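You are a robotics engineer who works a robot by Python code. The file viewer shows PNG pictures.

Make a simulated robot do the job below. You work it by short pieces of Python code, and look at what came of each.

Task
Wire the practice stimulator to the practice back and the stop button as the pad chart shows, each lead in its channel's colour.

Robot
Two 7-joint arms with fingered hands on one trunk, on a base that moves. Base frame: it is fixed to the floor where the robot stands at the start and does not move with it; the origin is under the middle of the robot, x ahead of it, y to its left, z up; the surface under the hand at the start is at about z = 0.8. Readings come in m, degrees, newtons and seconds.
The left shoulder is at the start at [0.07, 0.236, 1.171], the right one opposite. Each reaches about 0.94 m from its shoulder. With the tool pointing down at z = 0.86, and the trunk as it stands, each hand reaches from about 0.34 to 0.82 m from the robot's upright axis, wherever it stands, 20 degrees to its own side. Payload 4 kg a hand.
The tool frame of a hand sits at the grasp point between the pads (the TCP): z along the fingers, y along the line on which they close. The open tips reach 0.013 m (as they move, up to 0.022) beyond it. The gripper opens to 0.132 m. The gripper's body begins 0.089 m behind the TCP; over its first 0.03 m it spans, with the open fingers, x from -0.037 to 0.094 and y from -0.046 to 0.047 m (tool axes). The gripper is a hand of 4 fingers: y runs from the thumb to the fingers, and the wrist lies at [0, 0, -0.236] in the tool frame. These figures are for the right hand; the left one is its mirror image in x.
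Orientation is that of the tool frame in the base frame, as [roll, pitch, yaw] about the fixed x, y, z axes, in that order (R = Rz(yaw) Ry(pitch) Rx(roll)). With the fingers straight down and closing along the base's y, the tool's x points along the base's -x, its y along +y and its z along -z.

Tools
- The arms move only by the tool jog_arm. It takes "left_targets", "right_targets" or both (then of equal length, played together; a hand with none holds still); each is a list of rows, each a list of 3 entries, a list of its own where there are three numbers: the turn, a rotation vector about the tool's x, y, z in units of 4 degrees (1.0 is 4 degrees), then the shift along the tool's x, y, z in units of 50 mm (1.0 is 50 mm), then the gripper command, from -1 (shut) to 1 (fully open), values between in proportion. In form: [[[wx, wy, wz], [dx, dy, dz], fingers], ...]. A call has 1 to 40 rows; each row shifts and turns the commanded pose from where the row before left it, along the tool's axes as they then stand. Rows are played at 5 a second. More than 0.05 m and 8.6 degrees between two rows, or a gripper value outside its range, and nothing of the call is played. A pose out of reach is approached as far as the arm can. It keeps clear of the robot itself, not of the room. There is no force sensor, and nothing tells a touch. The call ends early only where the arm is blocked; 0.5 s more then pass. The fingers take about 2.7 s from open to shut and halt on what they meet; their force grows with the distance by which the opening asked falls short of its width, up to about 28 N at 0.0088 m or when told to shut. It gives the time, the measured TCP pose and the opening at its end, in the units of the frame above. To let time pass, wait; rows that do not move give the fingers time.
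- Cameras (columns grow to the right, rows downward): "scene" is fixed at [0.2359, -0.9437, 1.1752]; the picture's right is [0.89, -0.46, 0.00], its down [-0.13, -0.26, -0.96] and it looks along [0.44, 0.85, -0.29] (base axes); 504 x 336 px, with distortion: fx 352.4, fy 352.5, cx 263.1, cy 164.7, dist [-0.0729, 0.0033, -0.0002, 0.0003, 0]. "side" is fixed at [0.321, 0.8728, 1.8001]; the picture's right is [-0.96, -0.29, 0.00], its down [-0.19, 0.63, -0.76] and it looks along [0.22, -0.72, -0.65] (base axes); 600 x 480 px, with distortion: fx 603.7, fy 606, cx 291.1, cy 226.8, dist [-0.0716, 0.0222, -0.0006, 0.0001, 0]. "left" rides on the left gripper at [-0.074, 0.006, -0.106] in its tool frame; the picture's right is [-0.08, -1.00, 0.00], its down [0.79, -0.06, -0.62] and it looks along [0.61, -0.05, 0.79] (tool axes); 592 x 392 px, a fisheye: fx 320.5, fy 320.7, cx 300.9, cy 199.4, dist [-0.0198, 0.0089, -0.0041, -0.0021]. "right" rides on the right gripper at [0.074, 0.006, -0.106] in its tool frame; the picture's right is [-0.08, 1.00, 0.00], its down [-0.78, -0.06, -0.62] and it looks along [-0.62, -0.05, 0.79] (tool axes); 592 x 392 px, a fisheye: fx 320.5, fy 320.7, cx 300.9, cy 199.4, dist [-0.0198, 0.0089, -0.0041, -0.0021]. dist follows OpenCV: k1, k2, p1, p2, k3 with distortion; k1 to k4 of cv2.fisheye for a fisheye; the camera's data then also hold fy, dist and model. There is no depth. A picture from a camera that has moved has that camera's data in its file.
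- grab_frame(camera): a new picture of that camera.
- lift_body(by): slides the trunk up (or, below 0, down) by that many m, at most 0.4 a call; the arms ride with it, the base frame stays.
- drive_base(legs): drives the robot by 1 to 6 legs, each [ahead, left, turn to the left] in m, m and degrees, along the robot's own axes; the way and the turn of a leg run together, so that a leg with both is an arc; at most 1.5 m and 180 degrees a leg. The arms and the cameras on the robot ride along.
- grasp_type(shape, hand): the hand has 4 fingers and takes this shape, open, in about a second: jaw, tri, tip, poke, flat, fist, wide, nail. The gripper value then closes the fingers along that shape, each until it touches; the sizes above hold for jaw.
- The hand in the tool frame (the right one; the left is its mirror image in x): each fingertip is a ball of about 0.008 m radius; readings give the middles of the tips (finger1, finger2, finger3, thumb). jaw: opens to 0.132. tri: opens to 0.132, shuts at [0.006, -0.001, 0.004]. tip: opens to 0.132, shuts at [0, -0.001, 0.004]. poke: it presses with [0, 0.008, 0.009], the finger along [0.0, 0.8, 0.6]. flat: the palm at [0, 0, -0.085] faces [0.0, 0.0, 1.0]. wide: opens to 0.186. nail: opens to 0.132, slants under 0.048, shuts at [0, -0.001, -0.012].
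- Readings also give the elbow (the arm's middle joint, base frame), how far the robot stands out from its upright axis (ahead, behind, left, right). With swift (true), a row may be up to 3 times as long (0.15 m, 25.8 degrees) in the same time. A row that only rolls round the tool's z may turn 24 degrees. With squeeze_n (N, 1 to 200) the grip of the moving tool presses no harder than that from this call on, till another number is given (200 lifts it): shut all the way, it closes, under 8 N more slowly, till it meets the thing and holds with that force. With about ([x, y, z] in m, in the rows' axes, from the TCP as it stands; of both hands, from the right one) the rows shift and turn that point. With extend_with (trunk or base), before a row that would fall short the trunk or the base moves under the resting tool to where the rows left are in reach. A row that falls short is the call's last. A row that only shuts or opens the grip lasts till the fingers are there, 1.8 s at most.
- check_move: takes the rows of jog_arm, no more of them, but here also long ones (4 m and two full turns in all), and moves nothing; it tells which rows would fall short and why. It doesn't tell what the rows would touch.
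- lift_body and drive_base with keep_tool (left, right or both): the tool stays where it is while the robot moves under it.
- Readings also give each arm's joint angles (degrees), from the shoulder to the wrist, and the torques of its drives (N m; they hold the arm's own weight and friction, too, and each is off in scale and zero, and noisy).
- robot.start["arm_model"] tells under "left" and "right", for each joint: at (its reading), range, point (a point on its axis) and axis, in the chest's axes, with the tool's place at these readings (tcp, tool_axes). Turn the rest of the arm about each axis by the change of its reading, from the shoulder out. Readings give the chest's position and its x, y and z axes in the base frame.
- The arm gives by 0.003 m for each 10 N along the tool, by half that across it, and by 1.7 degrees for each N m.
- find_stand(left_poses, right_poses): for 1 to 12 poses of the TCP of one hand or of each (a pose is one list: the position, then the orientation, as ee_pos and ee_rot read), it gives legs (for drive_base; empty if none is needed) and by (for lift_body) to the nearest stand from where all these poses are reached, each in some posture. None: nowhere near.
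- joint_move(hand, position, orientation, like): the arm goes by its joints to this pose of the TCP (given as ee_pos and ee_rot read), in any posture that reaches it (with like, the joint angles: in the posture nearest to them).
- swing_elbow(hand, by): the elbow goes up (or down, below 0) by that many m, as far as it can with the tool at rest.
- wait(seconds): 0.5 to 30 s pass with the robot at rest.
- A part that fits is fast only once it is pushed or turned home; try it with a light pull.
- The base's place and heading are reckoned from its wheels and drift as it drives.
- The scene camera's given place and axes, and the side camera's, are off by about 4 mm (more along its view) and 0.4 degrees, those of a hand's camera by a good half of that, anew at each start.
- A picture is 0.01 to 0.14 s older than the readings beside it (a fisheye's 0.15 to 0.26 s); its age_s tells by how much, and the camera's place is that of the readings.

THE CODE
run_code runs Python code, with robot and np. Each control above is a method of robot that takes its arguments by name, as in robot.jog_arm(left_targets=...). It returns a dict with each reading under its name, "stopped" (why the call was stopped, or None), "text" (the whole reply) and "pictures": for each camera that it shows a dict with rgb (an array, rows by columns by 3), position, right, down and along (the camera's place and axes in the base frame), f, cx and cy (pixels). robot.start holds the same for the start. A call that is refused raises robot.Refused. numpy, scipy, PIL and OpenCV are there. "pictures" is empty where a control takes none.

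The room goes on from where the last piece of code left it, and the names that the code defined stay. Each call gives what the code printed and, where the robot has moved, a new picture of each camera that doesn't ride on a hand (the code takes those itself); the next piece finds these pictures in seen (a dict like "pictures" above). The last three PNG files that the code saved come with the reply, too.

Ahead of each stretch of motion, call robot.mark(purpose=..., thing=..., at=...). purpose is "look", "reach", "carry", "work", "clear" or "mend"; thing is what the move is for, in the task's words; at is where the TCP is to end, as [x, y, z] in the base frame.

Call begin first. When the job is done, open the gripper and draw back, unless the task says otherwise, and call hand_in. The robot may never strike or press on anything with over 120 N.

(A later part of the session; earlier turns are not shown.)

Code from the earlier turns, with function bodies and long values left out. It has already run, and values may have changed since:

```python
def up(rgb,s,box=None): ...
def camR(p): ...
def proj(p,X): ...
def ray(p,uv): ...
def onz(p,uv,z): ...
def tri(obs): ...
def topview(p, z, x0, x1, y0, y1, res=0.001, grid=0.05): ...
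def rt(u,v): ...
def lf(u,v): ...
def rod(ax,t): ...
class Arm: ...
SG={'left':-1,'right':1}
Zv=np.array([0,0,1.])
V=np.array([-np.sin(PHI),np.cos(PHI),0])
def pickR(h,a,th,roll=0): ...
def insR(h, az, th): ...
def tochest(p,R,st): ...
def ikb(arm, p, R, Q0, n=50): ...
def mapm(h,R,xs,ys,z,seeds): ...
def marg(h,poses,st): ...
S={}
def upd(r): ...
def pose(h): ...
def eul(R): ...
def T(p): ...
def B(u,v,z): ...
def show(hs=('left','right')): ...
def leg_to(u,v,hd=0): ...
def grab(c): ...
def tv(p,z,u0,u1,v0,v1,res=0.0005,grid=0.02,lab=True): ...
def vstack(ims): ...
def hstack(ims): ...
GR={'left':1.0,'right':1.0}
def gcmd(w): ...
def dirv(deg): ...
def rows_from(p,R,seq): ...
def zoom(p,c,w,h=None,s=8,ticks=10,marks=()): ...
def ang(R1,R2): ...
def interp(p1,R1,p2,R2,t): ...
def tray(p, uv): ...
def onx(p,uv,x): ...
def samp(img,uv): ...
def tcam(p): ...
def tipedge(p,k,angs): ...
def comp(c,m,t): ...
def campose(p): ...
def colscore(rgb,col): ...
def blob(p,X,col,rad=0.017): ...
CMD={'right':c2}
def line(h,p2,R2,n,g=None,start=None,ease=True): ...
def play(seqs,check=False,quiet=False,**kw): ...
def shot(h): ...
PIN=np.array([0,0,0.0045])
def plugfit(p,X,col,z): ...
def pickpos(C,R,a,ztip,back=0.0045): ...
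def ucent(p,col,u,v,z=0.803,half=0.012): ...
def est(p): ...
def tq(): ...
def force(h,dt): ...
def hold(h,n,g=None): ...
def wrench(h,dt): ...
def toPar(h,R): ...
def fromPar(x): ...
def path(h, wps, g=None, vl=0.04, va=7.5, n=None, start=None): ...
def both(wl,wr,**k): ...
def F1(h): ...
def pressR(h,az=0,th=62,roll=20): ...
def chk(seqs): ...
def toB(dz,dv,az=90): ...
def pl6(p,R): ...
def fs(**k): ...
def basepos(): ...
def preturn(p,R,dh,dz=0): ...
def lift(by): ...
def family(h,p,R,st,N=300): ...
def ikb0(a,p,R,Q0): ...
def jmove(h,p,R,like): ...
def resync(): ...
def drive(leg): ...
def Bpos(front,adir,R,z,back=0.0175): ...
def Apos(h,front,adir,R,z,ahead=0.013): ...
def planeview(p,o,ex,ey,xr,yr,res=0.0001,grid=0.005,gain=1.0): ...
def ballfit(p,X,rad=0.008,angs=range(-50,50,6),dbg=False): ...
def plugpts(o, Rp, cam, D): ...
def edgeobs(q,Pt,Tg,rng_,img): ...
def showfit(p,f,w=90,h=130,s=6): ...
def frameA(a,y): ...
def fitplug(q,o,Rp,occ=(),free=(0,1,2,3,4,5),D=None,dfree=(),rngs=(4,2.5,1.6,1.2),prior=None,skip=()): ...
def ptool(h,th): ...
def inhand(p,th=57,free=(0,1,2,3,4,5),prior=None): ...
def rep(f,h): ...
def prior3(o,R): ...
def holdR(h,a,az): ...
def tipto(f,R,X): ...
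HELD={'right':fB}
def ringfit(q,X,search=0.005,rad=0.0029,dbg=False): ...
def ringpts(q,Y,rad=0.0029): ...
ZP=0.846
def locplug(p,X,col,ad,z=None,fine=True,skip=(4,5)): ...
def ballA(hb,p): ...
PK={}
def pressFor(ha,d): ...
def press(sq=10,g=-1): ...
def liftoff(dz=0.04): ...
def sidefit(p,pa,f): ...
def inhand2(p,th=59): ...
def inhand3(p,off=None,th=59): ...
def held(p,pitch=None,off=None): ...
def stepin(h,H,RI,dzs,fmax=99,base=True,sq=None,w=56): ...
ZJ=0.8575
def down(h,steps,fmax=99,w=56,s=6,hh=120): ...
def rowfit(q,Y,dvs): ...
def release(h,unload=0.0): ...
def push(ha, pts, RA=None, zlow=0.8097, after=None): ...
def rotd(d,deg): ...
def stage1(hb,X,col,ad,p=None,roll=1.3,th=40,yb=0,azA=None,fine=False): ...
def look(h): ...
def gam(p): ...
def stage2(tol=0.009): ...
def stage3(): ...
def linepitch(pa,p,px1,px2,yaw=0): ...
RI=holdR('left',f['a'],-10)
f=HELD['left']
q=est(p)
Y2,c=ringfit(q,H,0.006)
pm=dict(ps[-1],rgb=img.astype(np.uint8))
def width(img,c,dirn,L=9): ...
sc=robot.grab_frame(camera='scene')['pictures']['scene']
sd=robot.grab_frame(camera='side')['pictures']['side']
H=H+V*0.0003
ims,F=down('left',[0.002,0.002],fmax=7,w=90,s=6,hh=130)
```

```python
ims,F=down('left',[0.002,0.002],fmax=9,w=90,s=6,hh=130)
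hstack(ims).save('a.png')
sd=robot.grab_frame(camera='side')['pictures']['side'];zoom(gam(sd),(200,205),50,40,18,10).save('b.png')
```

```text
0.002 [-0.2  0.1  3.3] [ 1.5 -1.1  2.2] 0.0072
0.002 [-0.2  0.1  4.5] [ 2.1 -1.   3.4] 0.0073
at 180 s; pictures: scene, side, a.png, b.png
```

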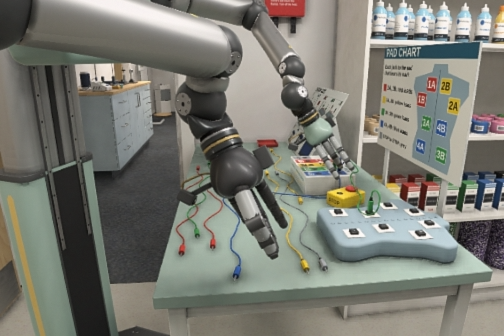

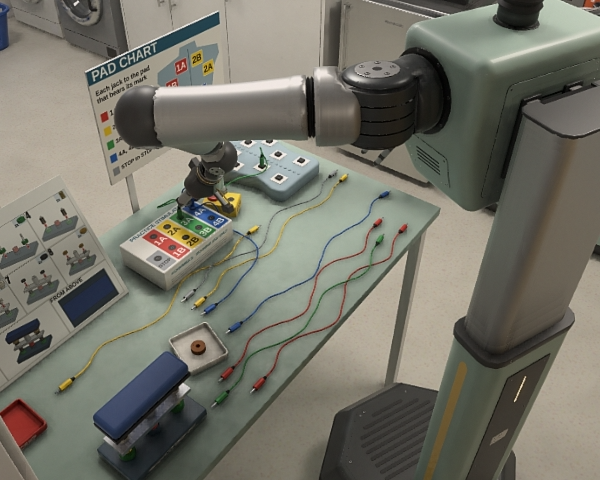

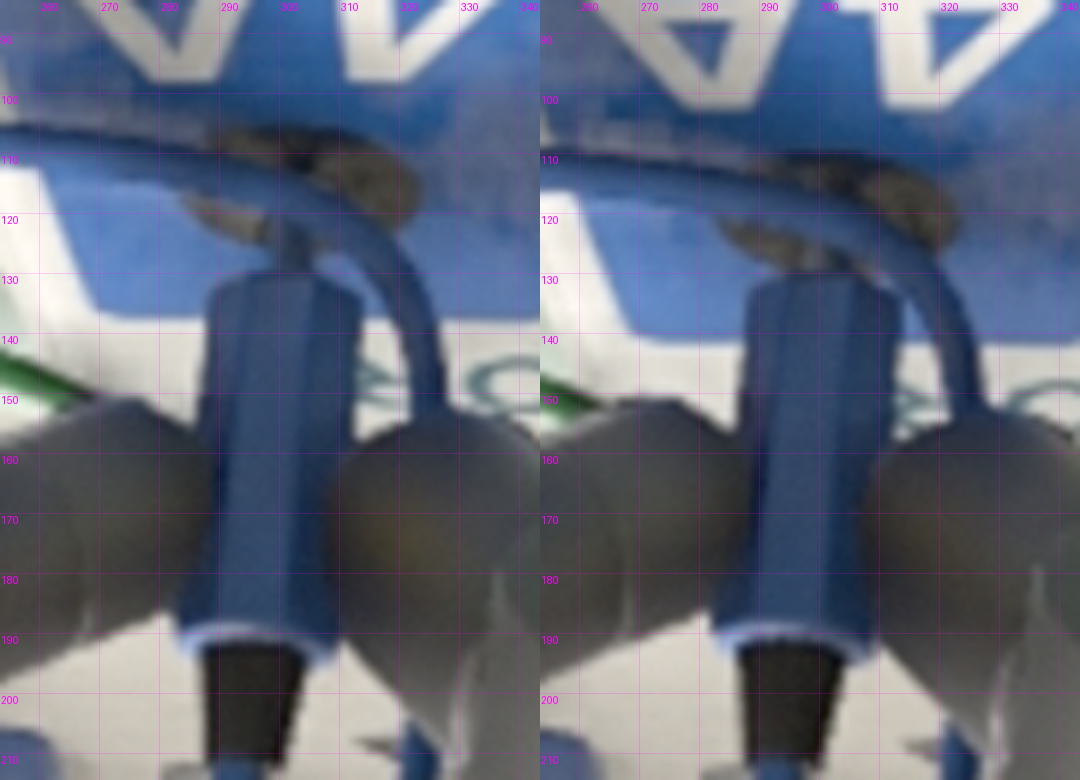

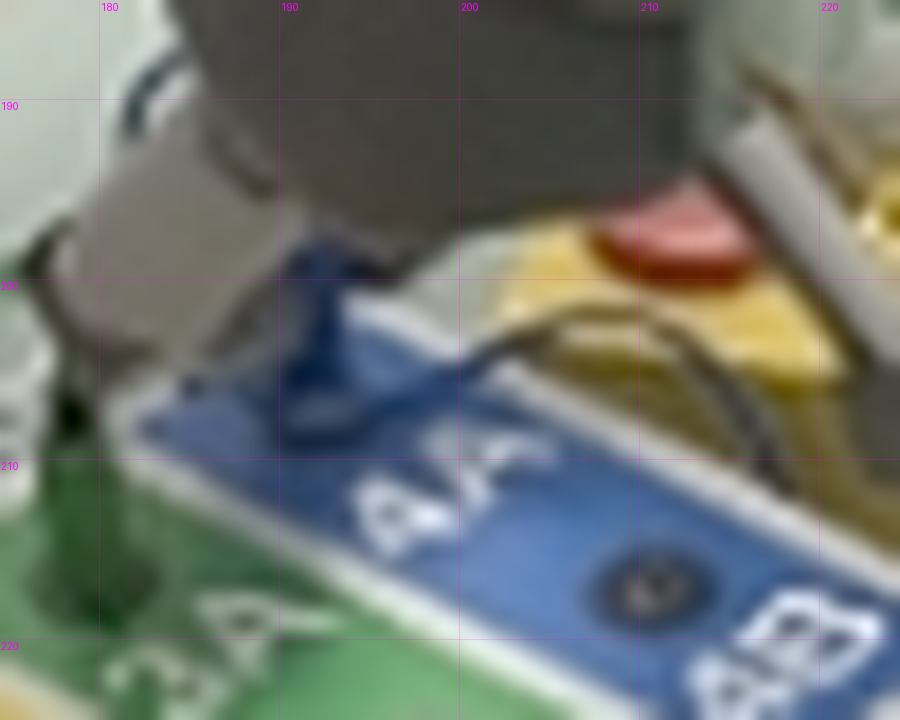

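```python
ims,F=down('left',[0.004,0.004,0.003],fmax=12,w=90,s=5,hh=130)
hstack(ims).save('a.png')
```

```text
0.004 [-0.2 -0.7  7.8] [ 0.7 -1.1  5. ] 0.0075
0.004 [-0.5 -0.1  9.8] [ 1.4 -0.2  6.8] 0.0077
0.003 [-3.3  2.6 18.1] [ 0.6 -1.7  8.1] 0.0079
at 182 s; pictures: scene, side, a.png
```

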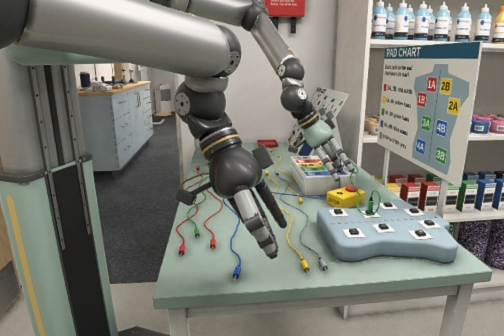

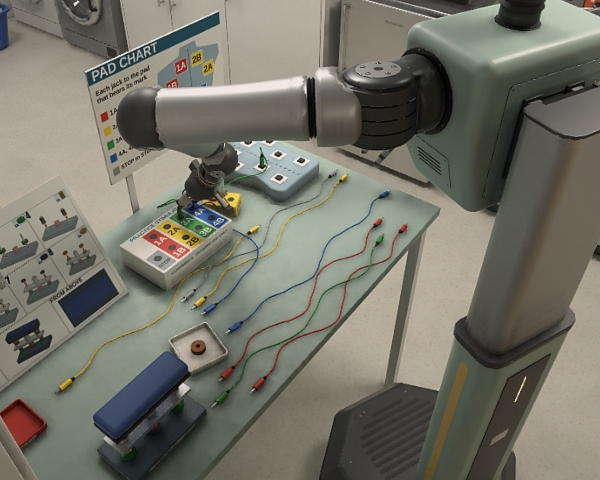

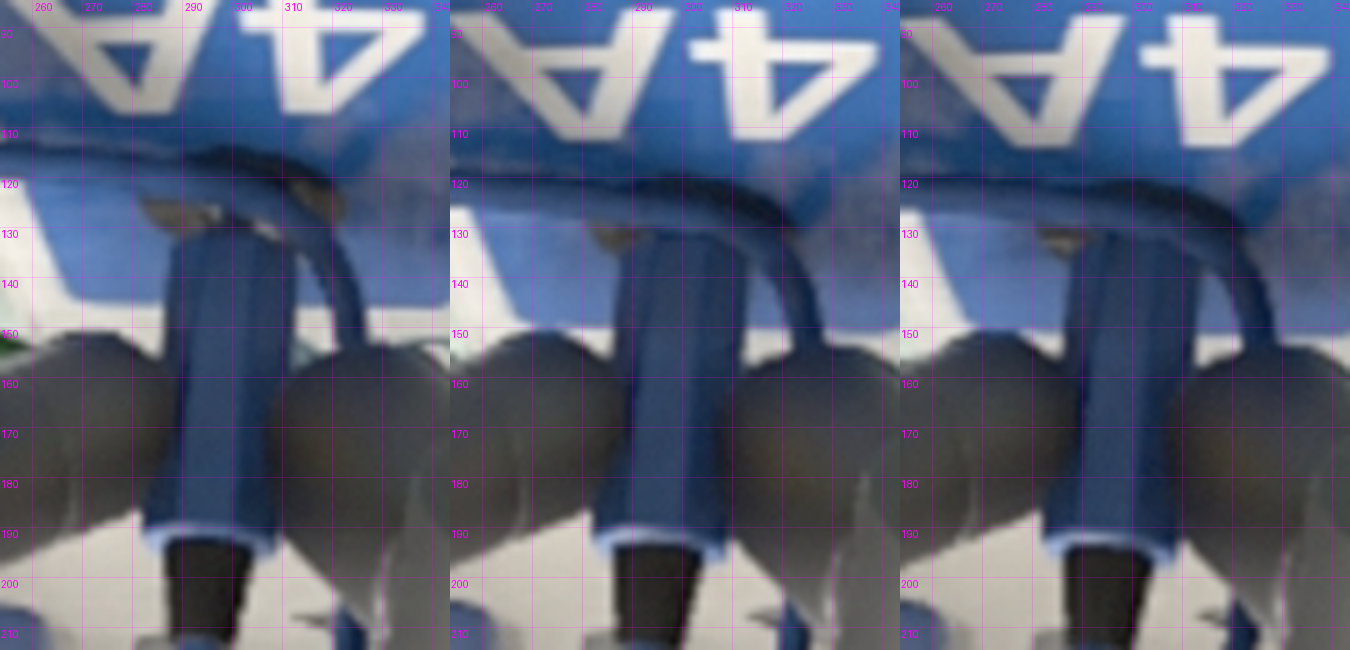

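```python
robot.mark(purpose='mend',thing='blue lead: cable under the plug',at=(CMD['left'][0]+[0,0,0.014]).round(3).tolist())
ims,F=down('left',[-0.010,-0.004],fmax=99,w=110,s=5,hh=130)
hstack(ims).save('a.png')
```

```text
-0.01 [-0.7 -1.8 -3.6] [1.7 0.8 0.8] 0.0075
-0.004 [ -1.2  -2.1 -10.5] [ 0.7 -0.1 -2.8] 0.0062
at 184 s; pictures: scene, side, a.png
```

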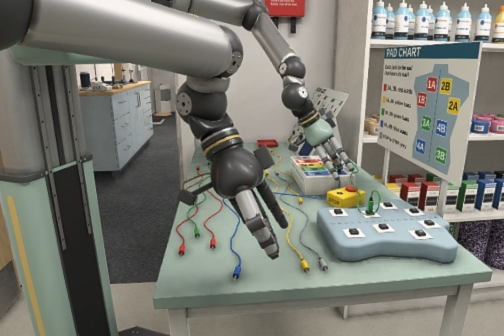

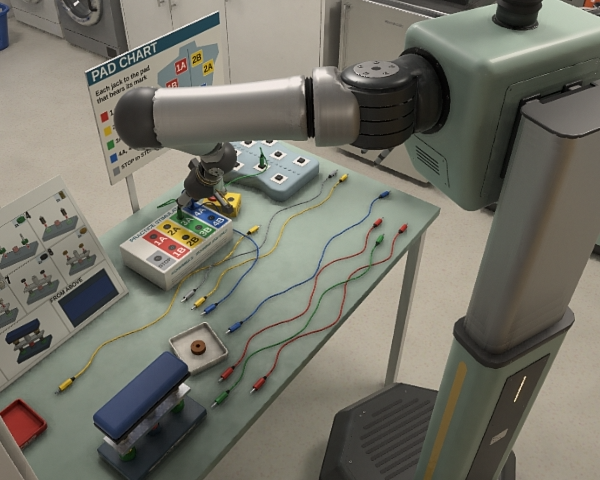

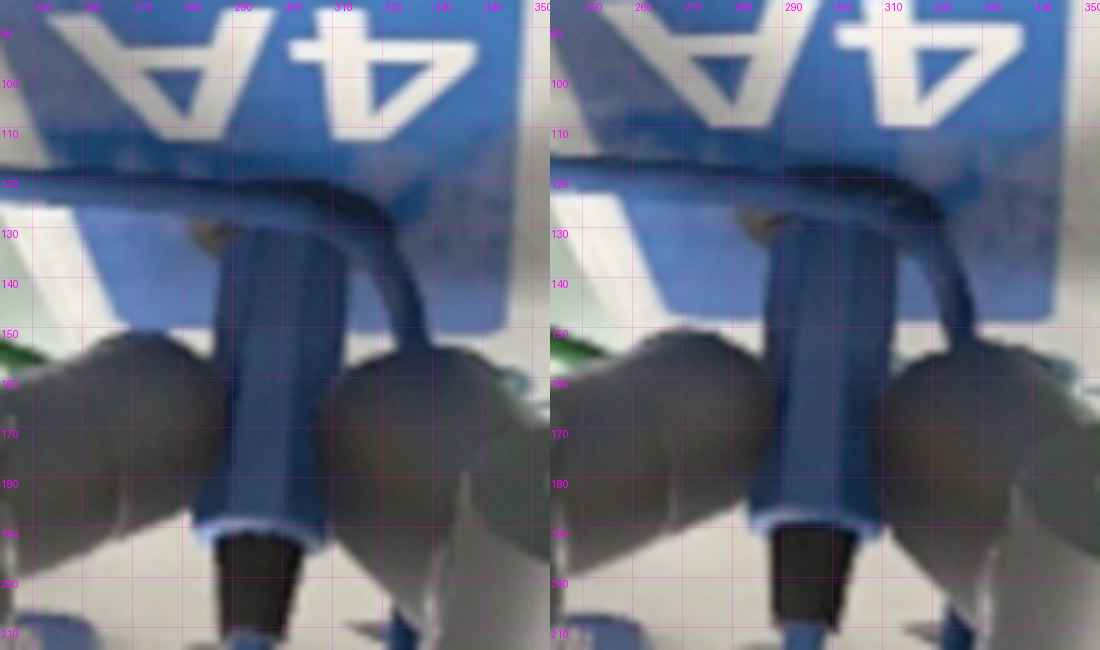

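```python
ims=[]
for i in range(3):
    im,F=down('left',[-0.0025],fmax=99,w=110,s=5,hh=130);ims+=im
    if F[2]>-7: break
hstack(ims).save('a.png');print(T(CMD['left'][0]-tipto(f,RI,H))*1000)
```

```text
-0.0025 [ 1.2 -2.1 -3.7] [ 2.7 -0.7  1.2] 0.0062
[ 0.0086 -0.0078 -4.5074]
at 185 s; pictures: scene, side, a.png
```

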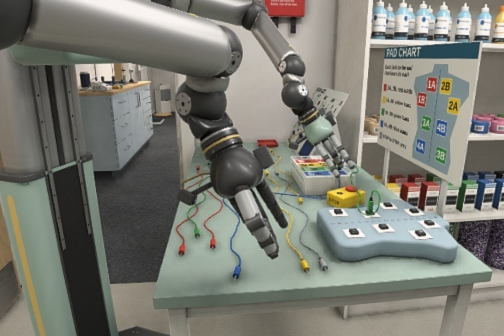

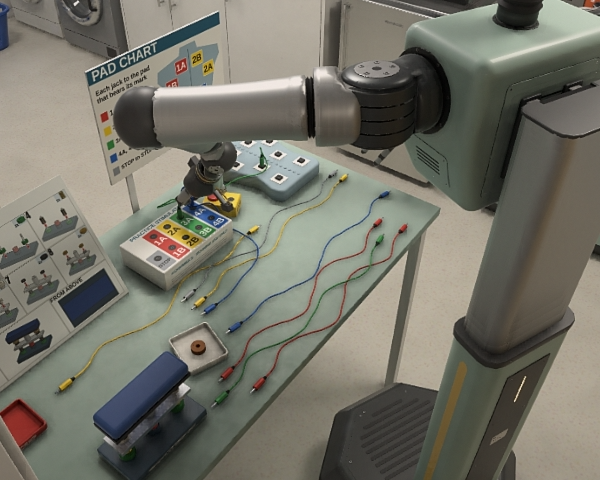

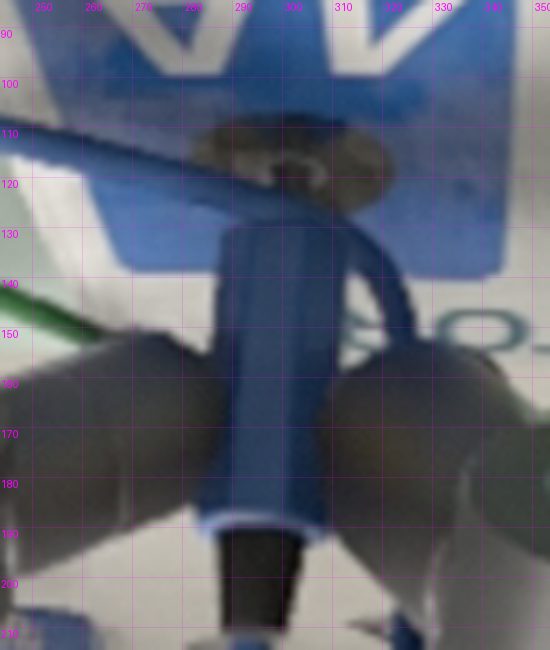

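```python
h='left';p0,R0=CMD[h];p0=p0-[0,0,0.004];back=-R0[:,2]*0.7+Zv*0.3;back/=np.linalg.norm(back);g=gcmd(0.021)
PK['grip0']=(p0,R0)
r=play({h:[(p0,R0,GR[h])]*2+[(p0,R0,g)]*2+line(h,p0+back*0.045,R0,4,g,start=(p0,R0))},quiet=True)
p=look(h);zoom(gam(p),(299,130),260,260,4,20).save('a.png')
sd=robot.grab_frame(camera='side')['pictures']['side'];zoom(gam(sd),(200,205),90,70,10,10).save('b.png')
```

```text
at 187 s; pictures: scene, side, a.png, b.png
```

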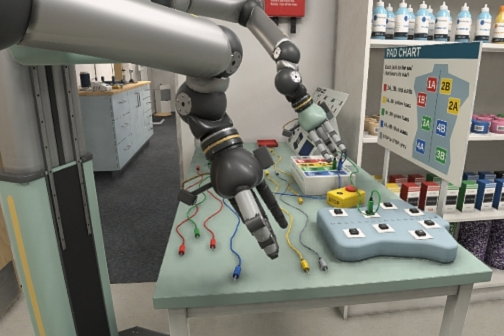

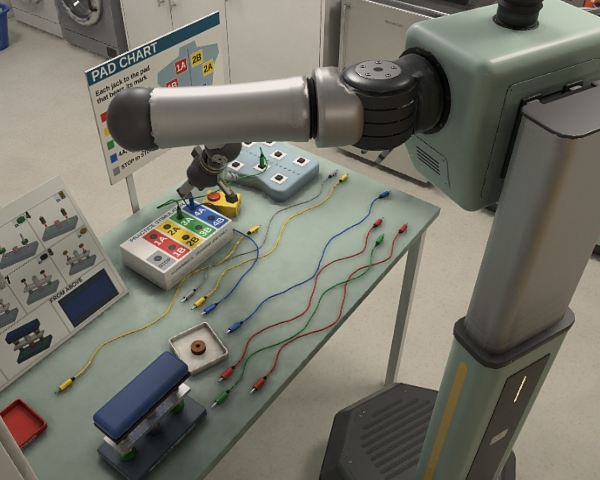

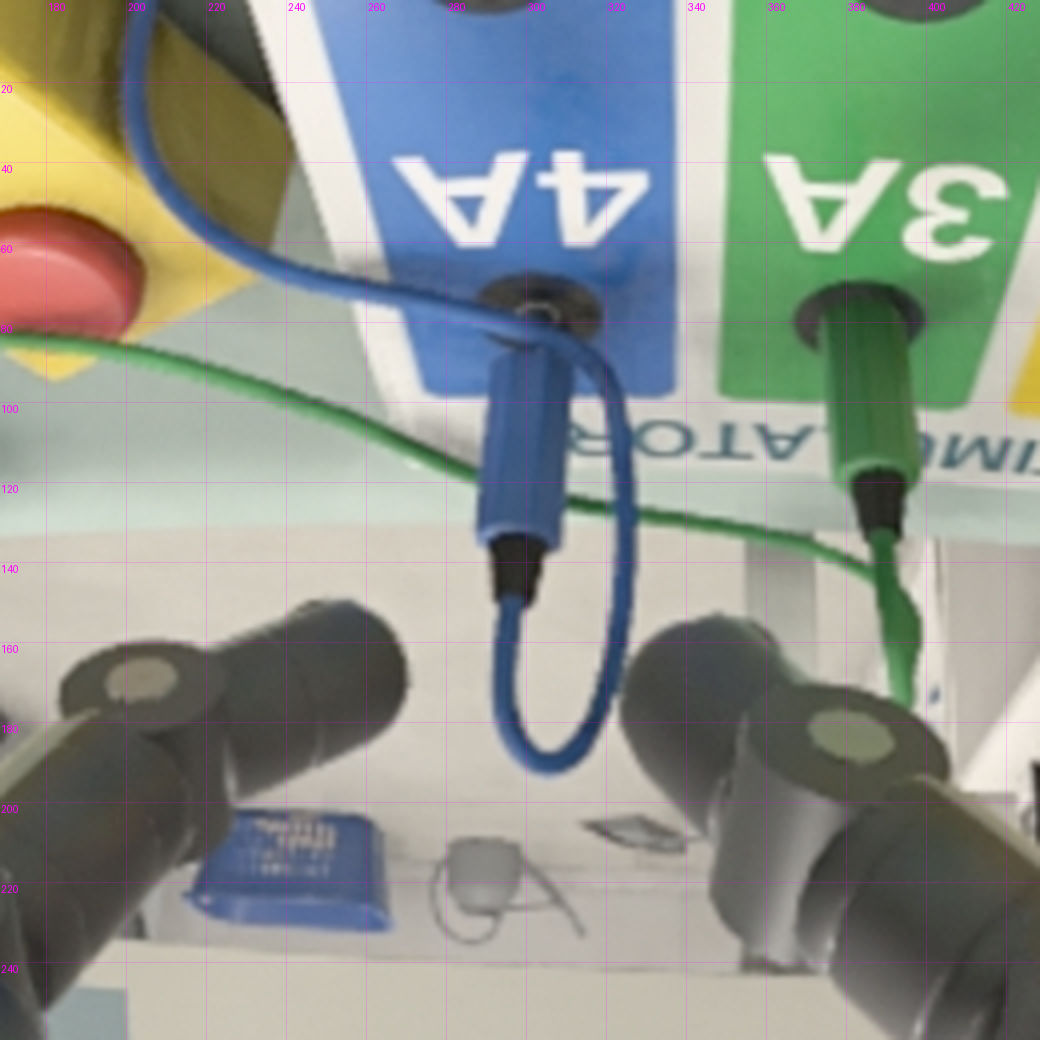

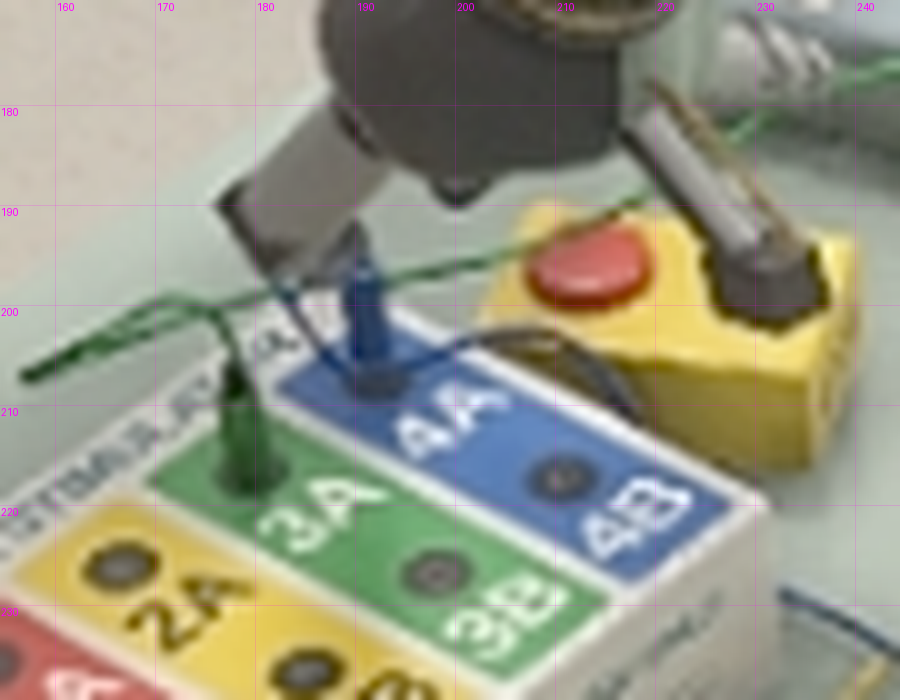

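```python
p0,R0=PK['grip0'];p0=p0+[0,0,0.001]
s=line(h,p0,R0,4,g)+[(p0,R0,g)]+[(p0,R0,-1)]*2
r=play({h:s},squeeze_n=22);p=look(h);f=held(p)
im1=zoom(gam(p),(299,150),110,160,5,20,marks=[proj(tcam(p),f['tipc'])])
if S['left_grip_width']>0.006:
    s=line(h,p0+[0,0,0.014],R0,3)
    s+=path(h,[(p0+B(-0.022,0.004,0.085),R0)],vl=0.02,start=s[-1])
    r=play({h:s});p=look(h);f=held(p)
hstack([im1,zoom(gam(p),(299,130),260,260,3,20)]).save('a.png')
```

```text
left err mm [ 1.9 -2.   1. ] deg [0.12 0.21 0.27] w 0.0062 q [  83.   60. -122.  104.  -28.  -38.   44.]
 held tip [-17.6  -0.3  32.8] mono pitch 57.7 yaw 0.2 px [301.1 108.4]
left err mm [ 2.2 -0.7  1.3] deg [0.02 0.21 0.27] w 0.0063 q [  92.   67. -118.  117.  -44.  -39.   52.]
 held tip [-16.3  -0.7  30.9] mono pitch 66.7 yaw -0.9 px [301.7 112.6]
at 193 s; pictures: scene, side, a.png
```

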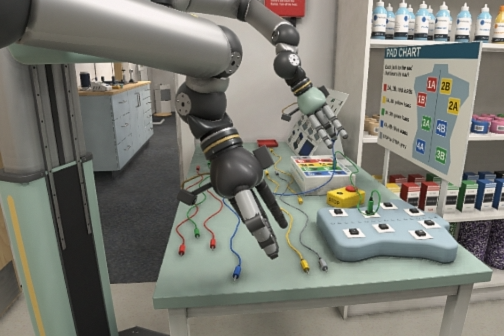

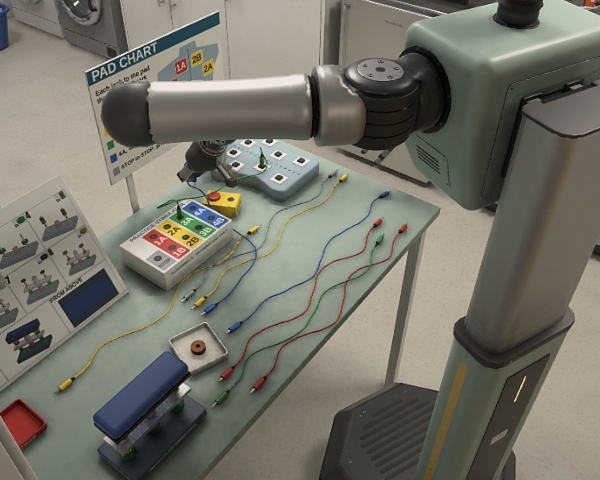

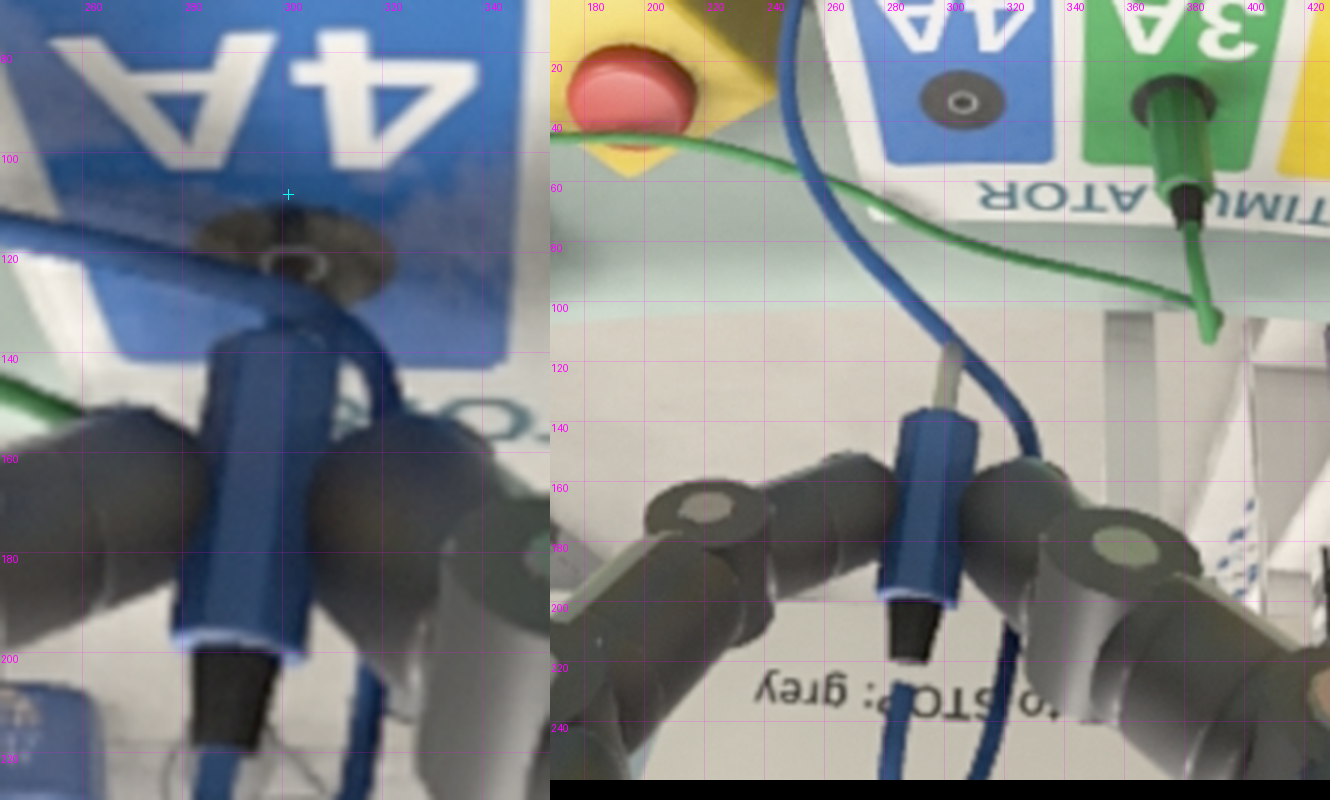

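```python
p=look(h);q=tcam(p)
for th0,dd in[(55,0),(60,0.003),(65,0.004)]:
    a=ptool(h,th0);o=PIN+a*0.016+np.array([-0.5,0,-0.8])*dd
    occ=[(np.array([0.001*SG[h],0.012,0.005]),0.0088),(np.array([0.001*SG[h],-0.0135,0.004]),0.0108)]
    f2=fitplug(q,o,frameA(a,np.array([0,1.,0])),occ=occ,rngs=(6,4,3,2,1.2));rep(f2,h)
print(S['left_fingertips'])
hstack([showfit(p,f2,110,180,5),zoom(gam(p),(299,190),160,240,4,20)]).save('a.png')
sc=robot.grab_frame(camera='scene')['pictures']['scene'];zoom(gam(sc),(335,150),90,90,10,10).save('b.png')
```

```text
pitch 49.6 yaw -4.9 pinch in plug frame mm [-14.2  -0.8  -0.8] tip [-18.8  -1.5  25.5] rms 0.32 sd [0.2 0.1 0.5 0.9 1.  0.2]
pitch 49.5 yaw -4.9 pinch in plug frame mm [-14.3  -0.8  -0.6] tip [-18.7  -1.5  25.6] rms 0.31 sd [0.2 0.1 0.5 0.9 1.1 0.3]
pitch 66.1 yaw -4.5 pinch in plug frame mm [-14.6  -0.8  -1.6] tip [-12.9  -1.2  30. ] rms 0.25 sd [0.8 0.2 0.9 0.8 0.7 0.2]
[[-0.0231, 0.0869, -0.0003], [0.0, 0.0103, 0.0055], [0.0236, 0.0869, 0.0002], [0.0001, -0.012, 0.0025]]
at 193 s; pictures: a.png, b.png
```

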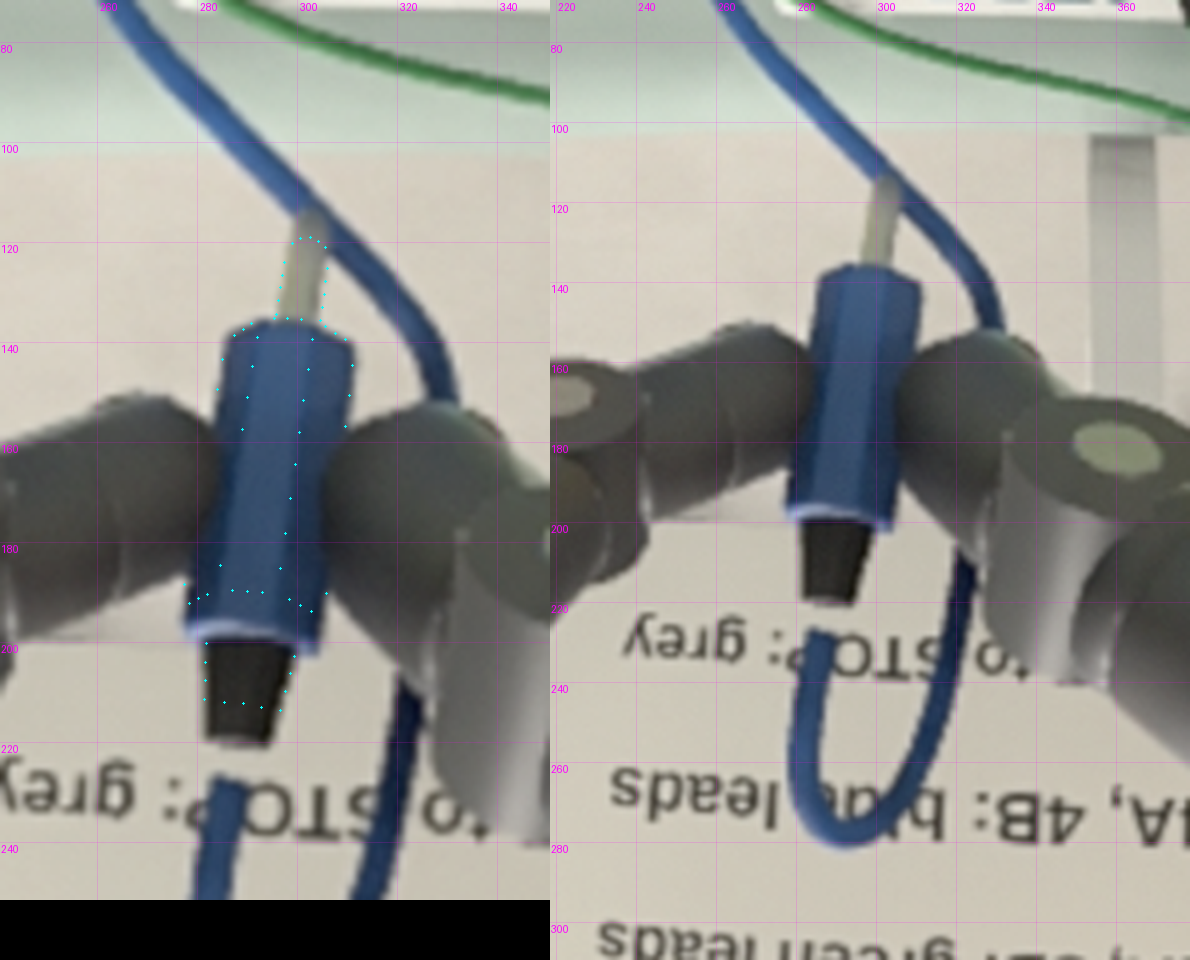

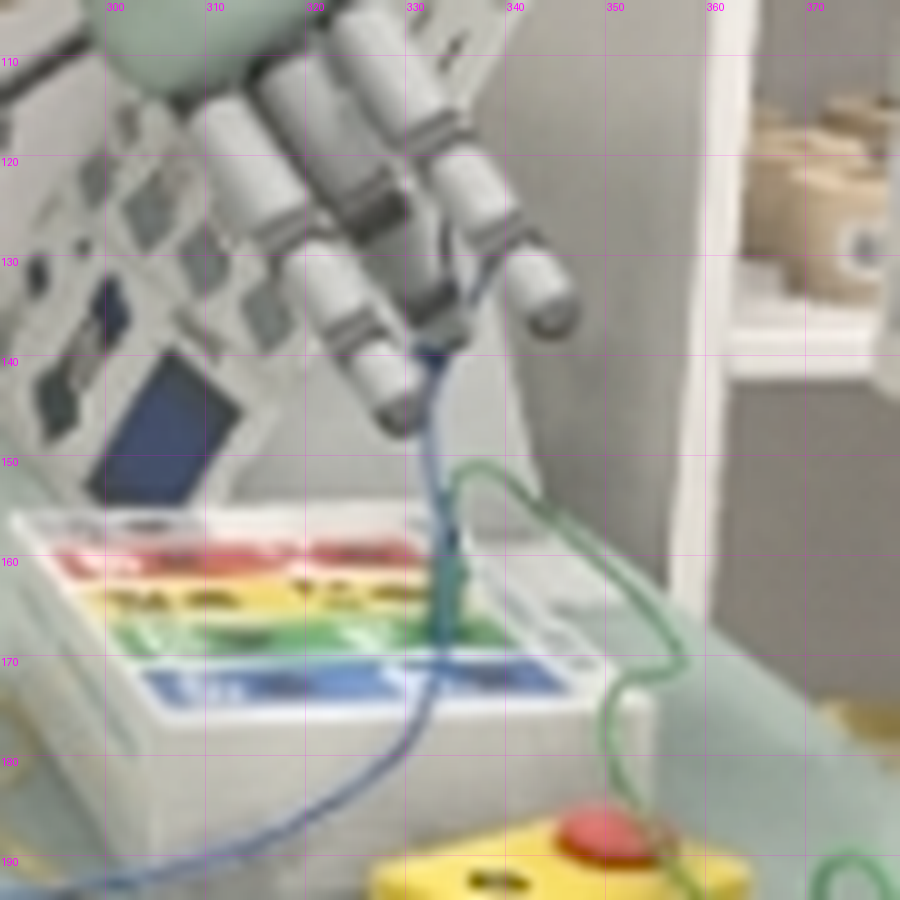

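```python
q=tcam(p)
def onx(px,x): r=ray(q,np.array(px,float));return q['position']+r*(x-q['position'][0])/r[0]
for nm,px in[('thIP',(361,181)),('thMP',(440,232)),('fDIP',(220,168.5)),('fPIP',(160,222))]: print(nm,[(onx(px,x)*1000).round(1) for x in(-0.009,-0.011)])
up(gam(p)['rgb'],2).save('a.png')
```

```text
thIP [array([ -9. , -23. , -11.3]), array([-11. , -22.1, -14.3])]
thMP [array([ -9. , -46.2, -37.1]), array([-11. , -44.6, -39.3])]
fDIP [array([-9. , 29.1, -8.9]), array([-11. ,  28.3, -11.9])]
fPIP [array([ -9. ,  42. , -39.8]), array([-11. ,  40.8, -41.9])]
at 193 s; pictures: a.png
```

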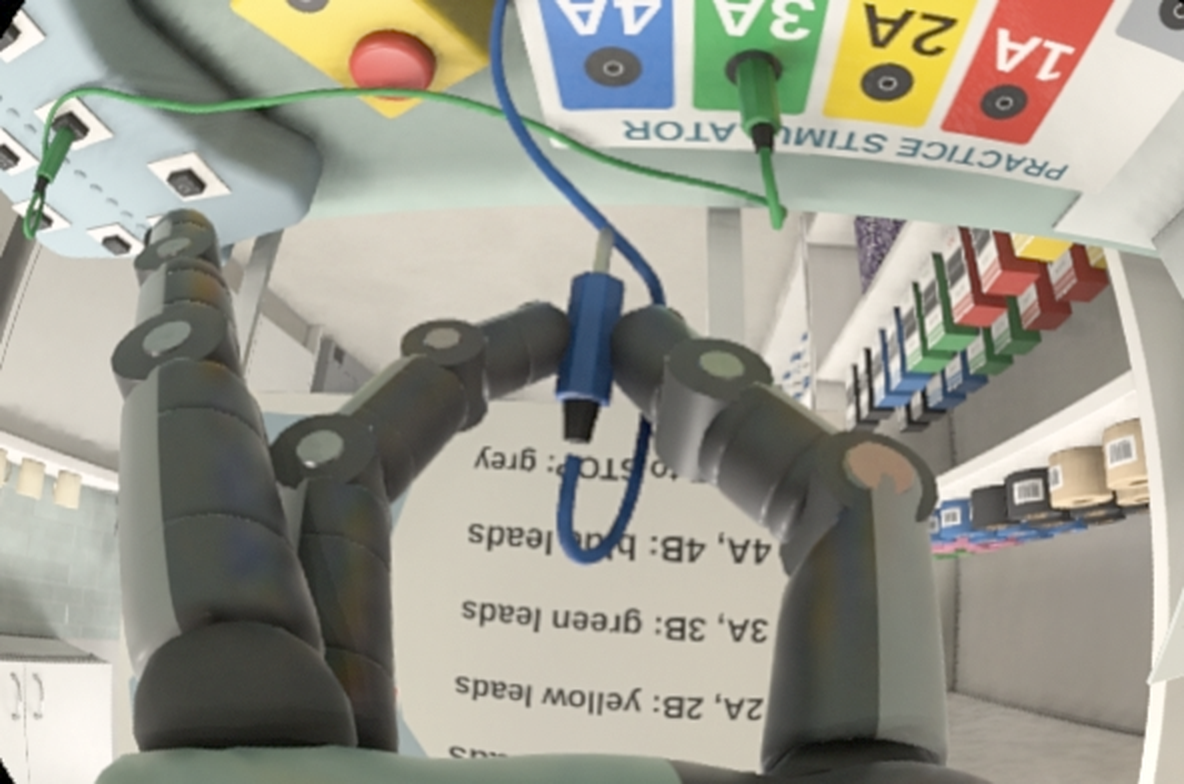

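```python
def handpts(h,ys=0.08):
    ch={'thumb':[((0,-0.013,0.004),0.009),((0,-0.0225,-0.012),0.011),((0,-0.045,-0.038),0.012),((0,-0.035,-0.09),0.013)],
        'f2':[((0,0.011,0.005),0.008),((0,0.029,-0.009),0.009),((0,0.042,-0.04),0.010),((0,0.035,-0.089),0.011)],
        'spare_lo':[((0.023*SG[h],ys,0.003),0.008),((0.023*SG[h],ys-0.004,-0.02),0.009),((0.023*SG[h],ys-0.018,-0.05),0.010),((0.023*SG[h],0.037,-0.089),0.011)],
        'spare_hi':[((-0.023*SG[h],ys,0.003),0.008),((-0.023*SG[h],ys-0.004,-0.02),0.009),((-0.023*SG[h],ys-0.018,-0.05),0.010),((-0.023*SG[h],0.037,-0.089),0.011)],
        'cam':[((0.074*SG[h],0.006,-0.106),0.022),((0.074*SG[h],0.006,-0.125),0.022)]}
    o={}
    for k,c in ch.items():
        P_=[];r=[]
        for (a,ra),(b,rb) in zip(c[:-1],c[1:]):
            for t in np.linspace(0,1,9): P_.append(np.array(a)*(1-t)+np.array(b)*t);r.append(ra*(1-t)+rb*t)
        o[k]=(np.array(P_),np.array(r))
    return o
SOCK={'j4A':(0.8856,0.145,ZJ),'j3A':(0.886,0.190,ZJ),'j2A':(0.886,0.235,ZJ),'j1A':(0.886,0.280,ZJ),'j4B':(0.823,0.145,ZJ),'j3B':(0.823,0.190,ZJ),'j2B':(0.823,0.235,ZJ),'j1B':(0.823,0.280,ZJ),'jS':(0.823,0.325,ZJ),
 'p4A':(0.804,-0.089,ZP),'p3A':(0.875,-0.1015,ZP),'p1B':(0.940,-0.062,ZP),'p1A':(0.987,-0.106,ZP),'p2B':(0.989,-0.172,ZP),'p2A':(0.942,-0.217,ZP),'p4B':(0.877,-0.177,ZP),'p3B':(0.803,-0.191,ZP),'pS':(0.852,0.054,0.833)}
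DONE=['j3A','p3A']
def clear(h,tcp,R,done=None,ys=0.08):
    out=[]
    for k,(P_,r) in handpts(h,ys).items():
        W=np.array([T(tcp+R@x) for x in P_]);best=(9,'')
        for s in (DONE if done is None else done):
            c=np.array(SOCK[s])
            for z0,z1,rad in[(0,0.027,0.006),(0.027,0.037,0.0035)]:
                d=np.hypot(np.maximum(np.hypot(*(W[:,:2]-c[:2]).T)-rad,0),np.maximum(W[:,2]-c[2]-z1,0))-r
                if d.min()<best[0]: best=(d.min(),s)
        d=np.hypot(np.maximum(np.hypot(W[:,0]-0.885,W[:,1]-0.04)-0.016,0),np.maximum(W[:,2]-0.848,0))-r
        if d.min()<best[0]: best=(d.min(),'BUTTON')
        m=(W[:,0]>0.77)&(W[:,0]<0.93)&(W[:,1]>0.108)&(W[:,1]<0.363)
        if m.any() and (W[m,2]-r[m]-ZJ).min()<best[0]: best=((W[m,2]-r[m]-ZJ).min(),'top')
        out.append('%s %d(%s)'%(k,best[0]*1000,best[1]))
    return ' | '.join(out)
a=ptool(h,50);a[1]=np.sin(np.radians(-4.5));a/=np.linalg.norm(a);f=dict(f2,a=a,tipc=np.array([-0.0170,-0.0013,0.0251]));HELD[h]=f
print(proj(tcam(p),f['tipc']))
for az in(-40,-30,-20,-10,0,10):
    R=holdR(h,a,az);print(az,clear(h,tipto(f,R,H-[0,0,0.014]),R))
```

```text
[303.2631 116.2836]
-40 thumb -6(j3A) | f2 7(top) | spare_lo 15(top) | spare_hi 49(BUTTON) | cam 30(top)
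-30 thumb -11(j3A) | f2 7(top) | spare_lo 26(top) | spare_hi 43(BUTTON) | cam 30(top)
-20 thumb -8(j3A) | f2 7(top) | spare_lo 36(BUTTON) | spare_hi 39(BUTTON) | cam 96(j3A)
-10 thumb -1(j3A) | f2 7(top) | spare_lo 24(BUTTON) | spare_hi 39(BUTTON) | cam 103(j3A)
0 thumb 4(j3A) | f2 7(top) | spare_lo 14(BUTTON) | spare_hi 41(BUTTON) | cam 111(j3A)
10 thumb 5(top) | f2 7(top) | spare_lo 10(BUTTON) | spare_hi 45(BUTTON) | cam 118(j3A)
at 193 s; pictures: none, as the robot has not moved
```

```python
RI=holdR(h,a,-2);R1=holdR(h,a,-35);R2=holdR(h,a,-25)
wps=[(tipto(f,R1,B(0.892,0.135,ZJ+0.088)),R1),(tipto(f,R2,B(0.905,0.138,ZJ+0.055)),R2),(tipto(f,RI,H+[0,0,0.02]),RI)]
sq={h:path(h,wps,vl=0.02,va=6)};t=chk(sq);print(len(sq[h]),t)
if t.startswith('every'):
    r=play(sq);p=look(h);q=est(p);Y2,c=ringfit(q,H,0.006);print(T(Y2),c);o=rowfit(q,Y2,[0,0.09,0.135]);print(0.135/np.linalg.norm(o[2]-o[0]),0.09/np.linalg.norm(o[1]-o[0]))
    zoom(gam(p),(299,150),240,260,4,20,marks=ringpts(q,Y2)+[proj(tcam(p),f['tipc'])]).save('a.png')
    sd=robot.grab_frame(camera='side')['pictures']['side'];zoom(gam(sd),(200,205),90,70,10,10).save('b.png')
```

```text
12 every row is in reach
left err mm [ 1.8 -0.4  2.7] deg [-0.45  0.23  0.14] w 0.0063 q [  81.   63. -118.  109.  -27.  -47.   50.]
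[0.8803 0.1457 0.8575] 0.8410999774932861
   0 [0.8803 0.1457 0.8575] 0.84
   0.09 [0.8804 0.2346 0.8575] 0.85
   0.135 [0.8803 0.2791 0.8575] 0.71
1.0119940029985008 1.0123728128364982
at 195 s; pictures: scene, side, a.png, b.png
```

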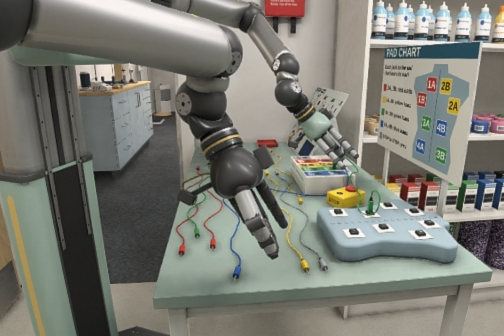

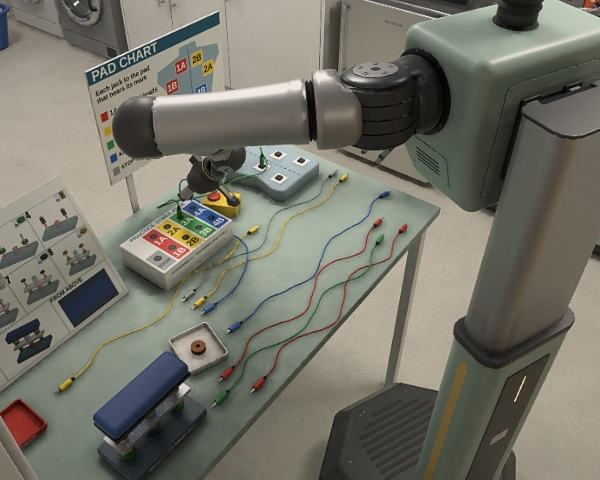

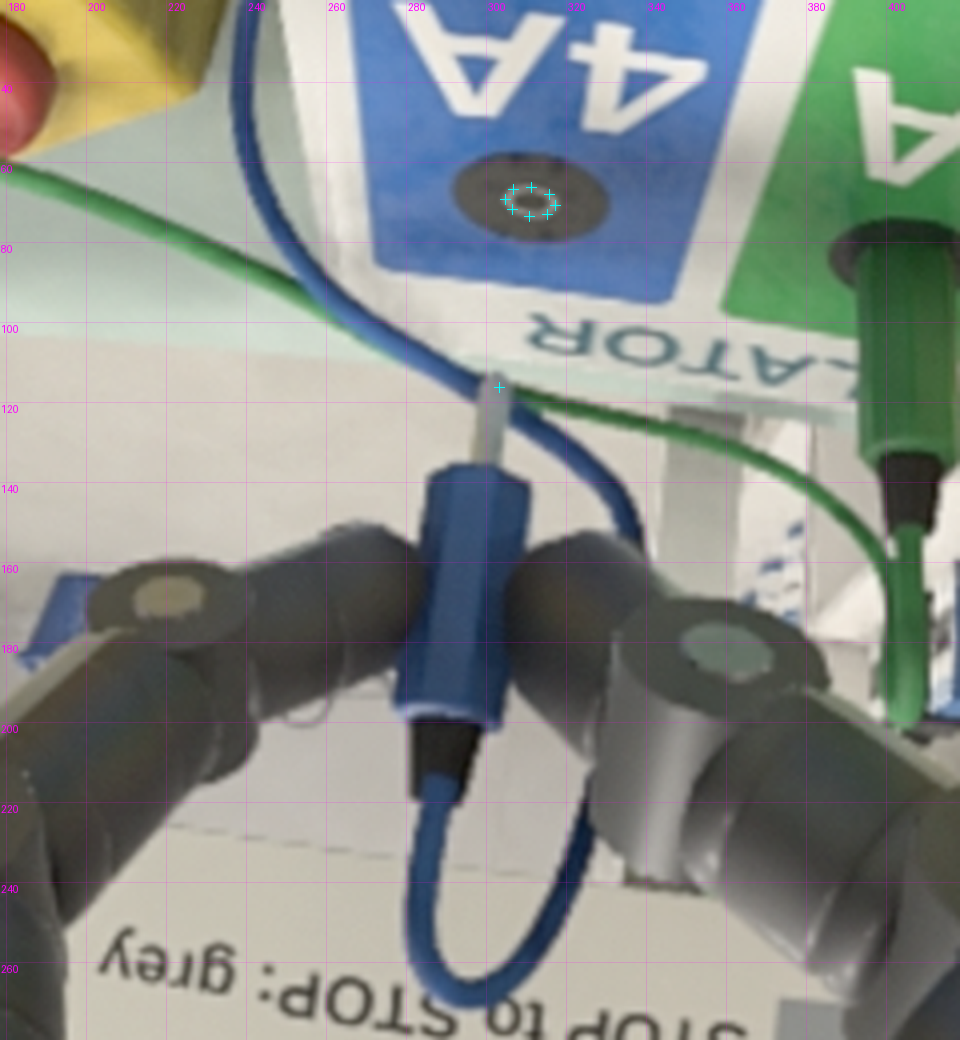

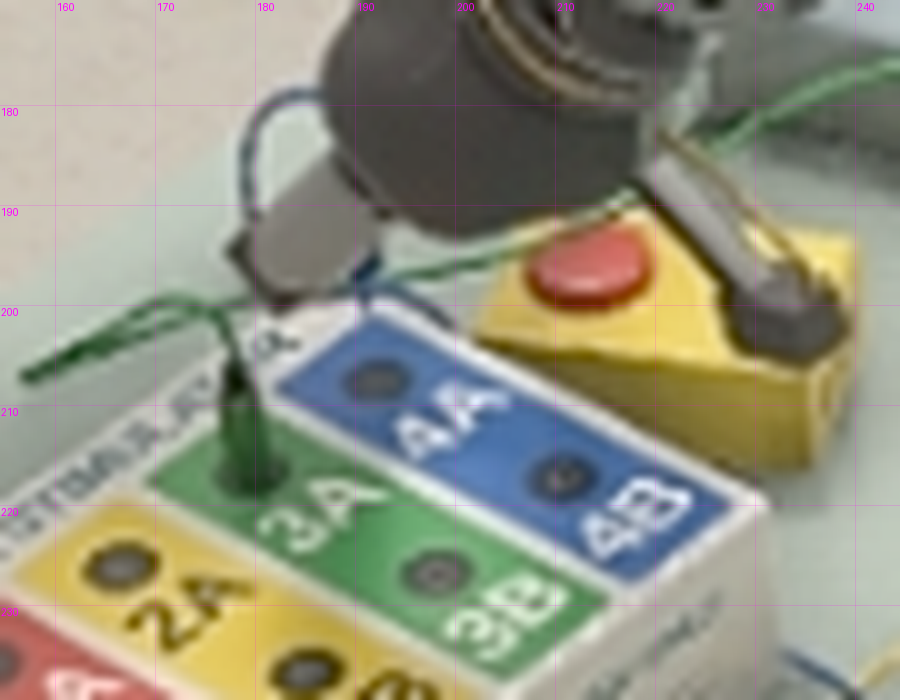

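```python
robot.mark(purpose='work',thing='blue lead plug into jack 4A',at=tipto(f,RI,H+[0,0,-0.014]).round(3).tolist())
H=B(0.8848,0.1456,ZJ)
ims,F=stepin(h,H,RI,[0.001],w=90)
def aim(h,H,p=None,z=None):
    p=p or look(h);q=est(p);Y,c=ringfit(q,H,0.005);f=HELD[h];pc,Rc=p['cmd'];tip=pc+Rc@f['tipc']-Zv*0.002;e=pose(h)[0]-pc
    print(' ring',T(Y),round(c,2),'px',proj(q,Y).round(1),'tip',T(tip),'px',proj(q,tip).round(1),'err',(T(e)*1000).round(1))
    return Y,zoom(gam(p),(299,135),100,130,6,10,marks=ringpts(q,Y)+[proj(q,tip)])
Y,im=aim(h,H);im.save('a.png')
```

```text
0.001 [0. 0. 0.] [ 2.  -0.8  1. ] 0.0063
 ring [0.8843 0.1455 0.8575] 0.64 px [303.9 109.9] tip [0.8848 0.1456 0.8585] px [303.8 112.4] err [ 2.  -0.8  1. ]
at 197 s; pictures: scene, side, a.png
```

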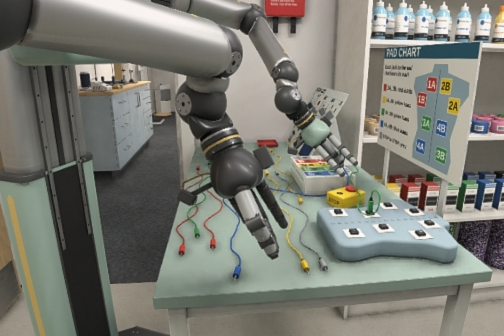

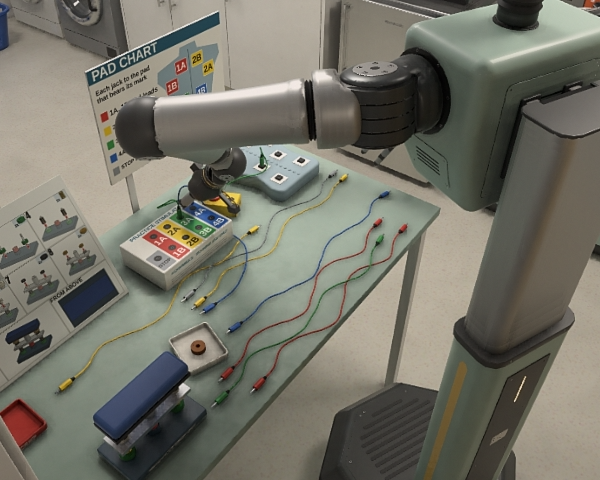

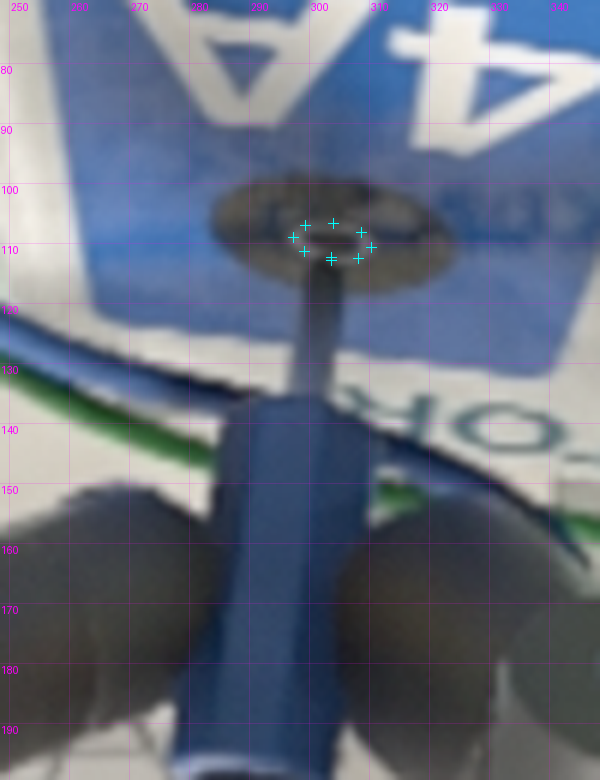

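```python
ims,F=down(h,[B(0,0.0004,-0.004),0.003],fmax=6,w=80,s=6,hh=130)
hstack(ims).save('a.png')
```

```text
[ 0.0001  0.0004 -0.004 ] [-0.5 -0.6  0.9] [ 1.  -0.7  2.2] 0.0066
0.003 [-0.1 -0.2  3.3] [ 1.  -1.3  2.8] 0.0066
at 199 s; pictures: scene, side, a.png
```

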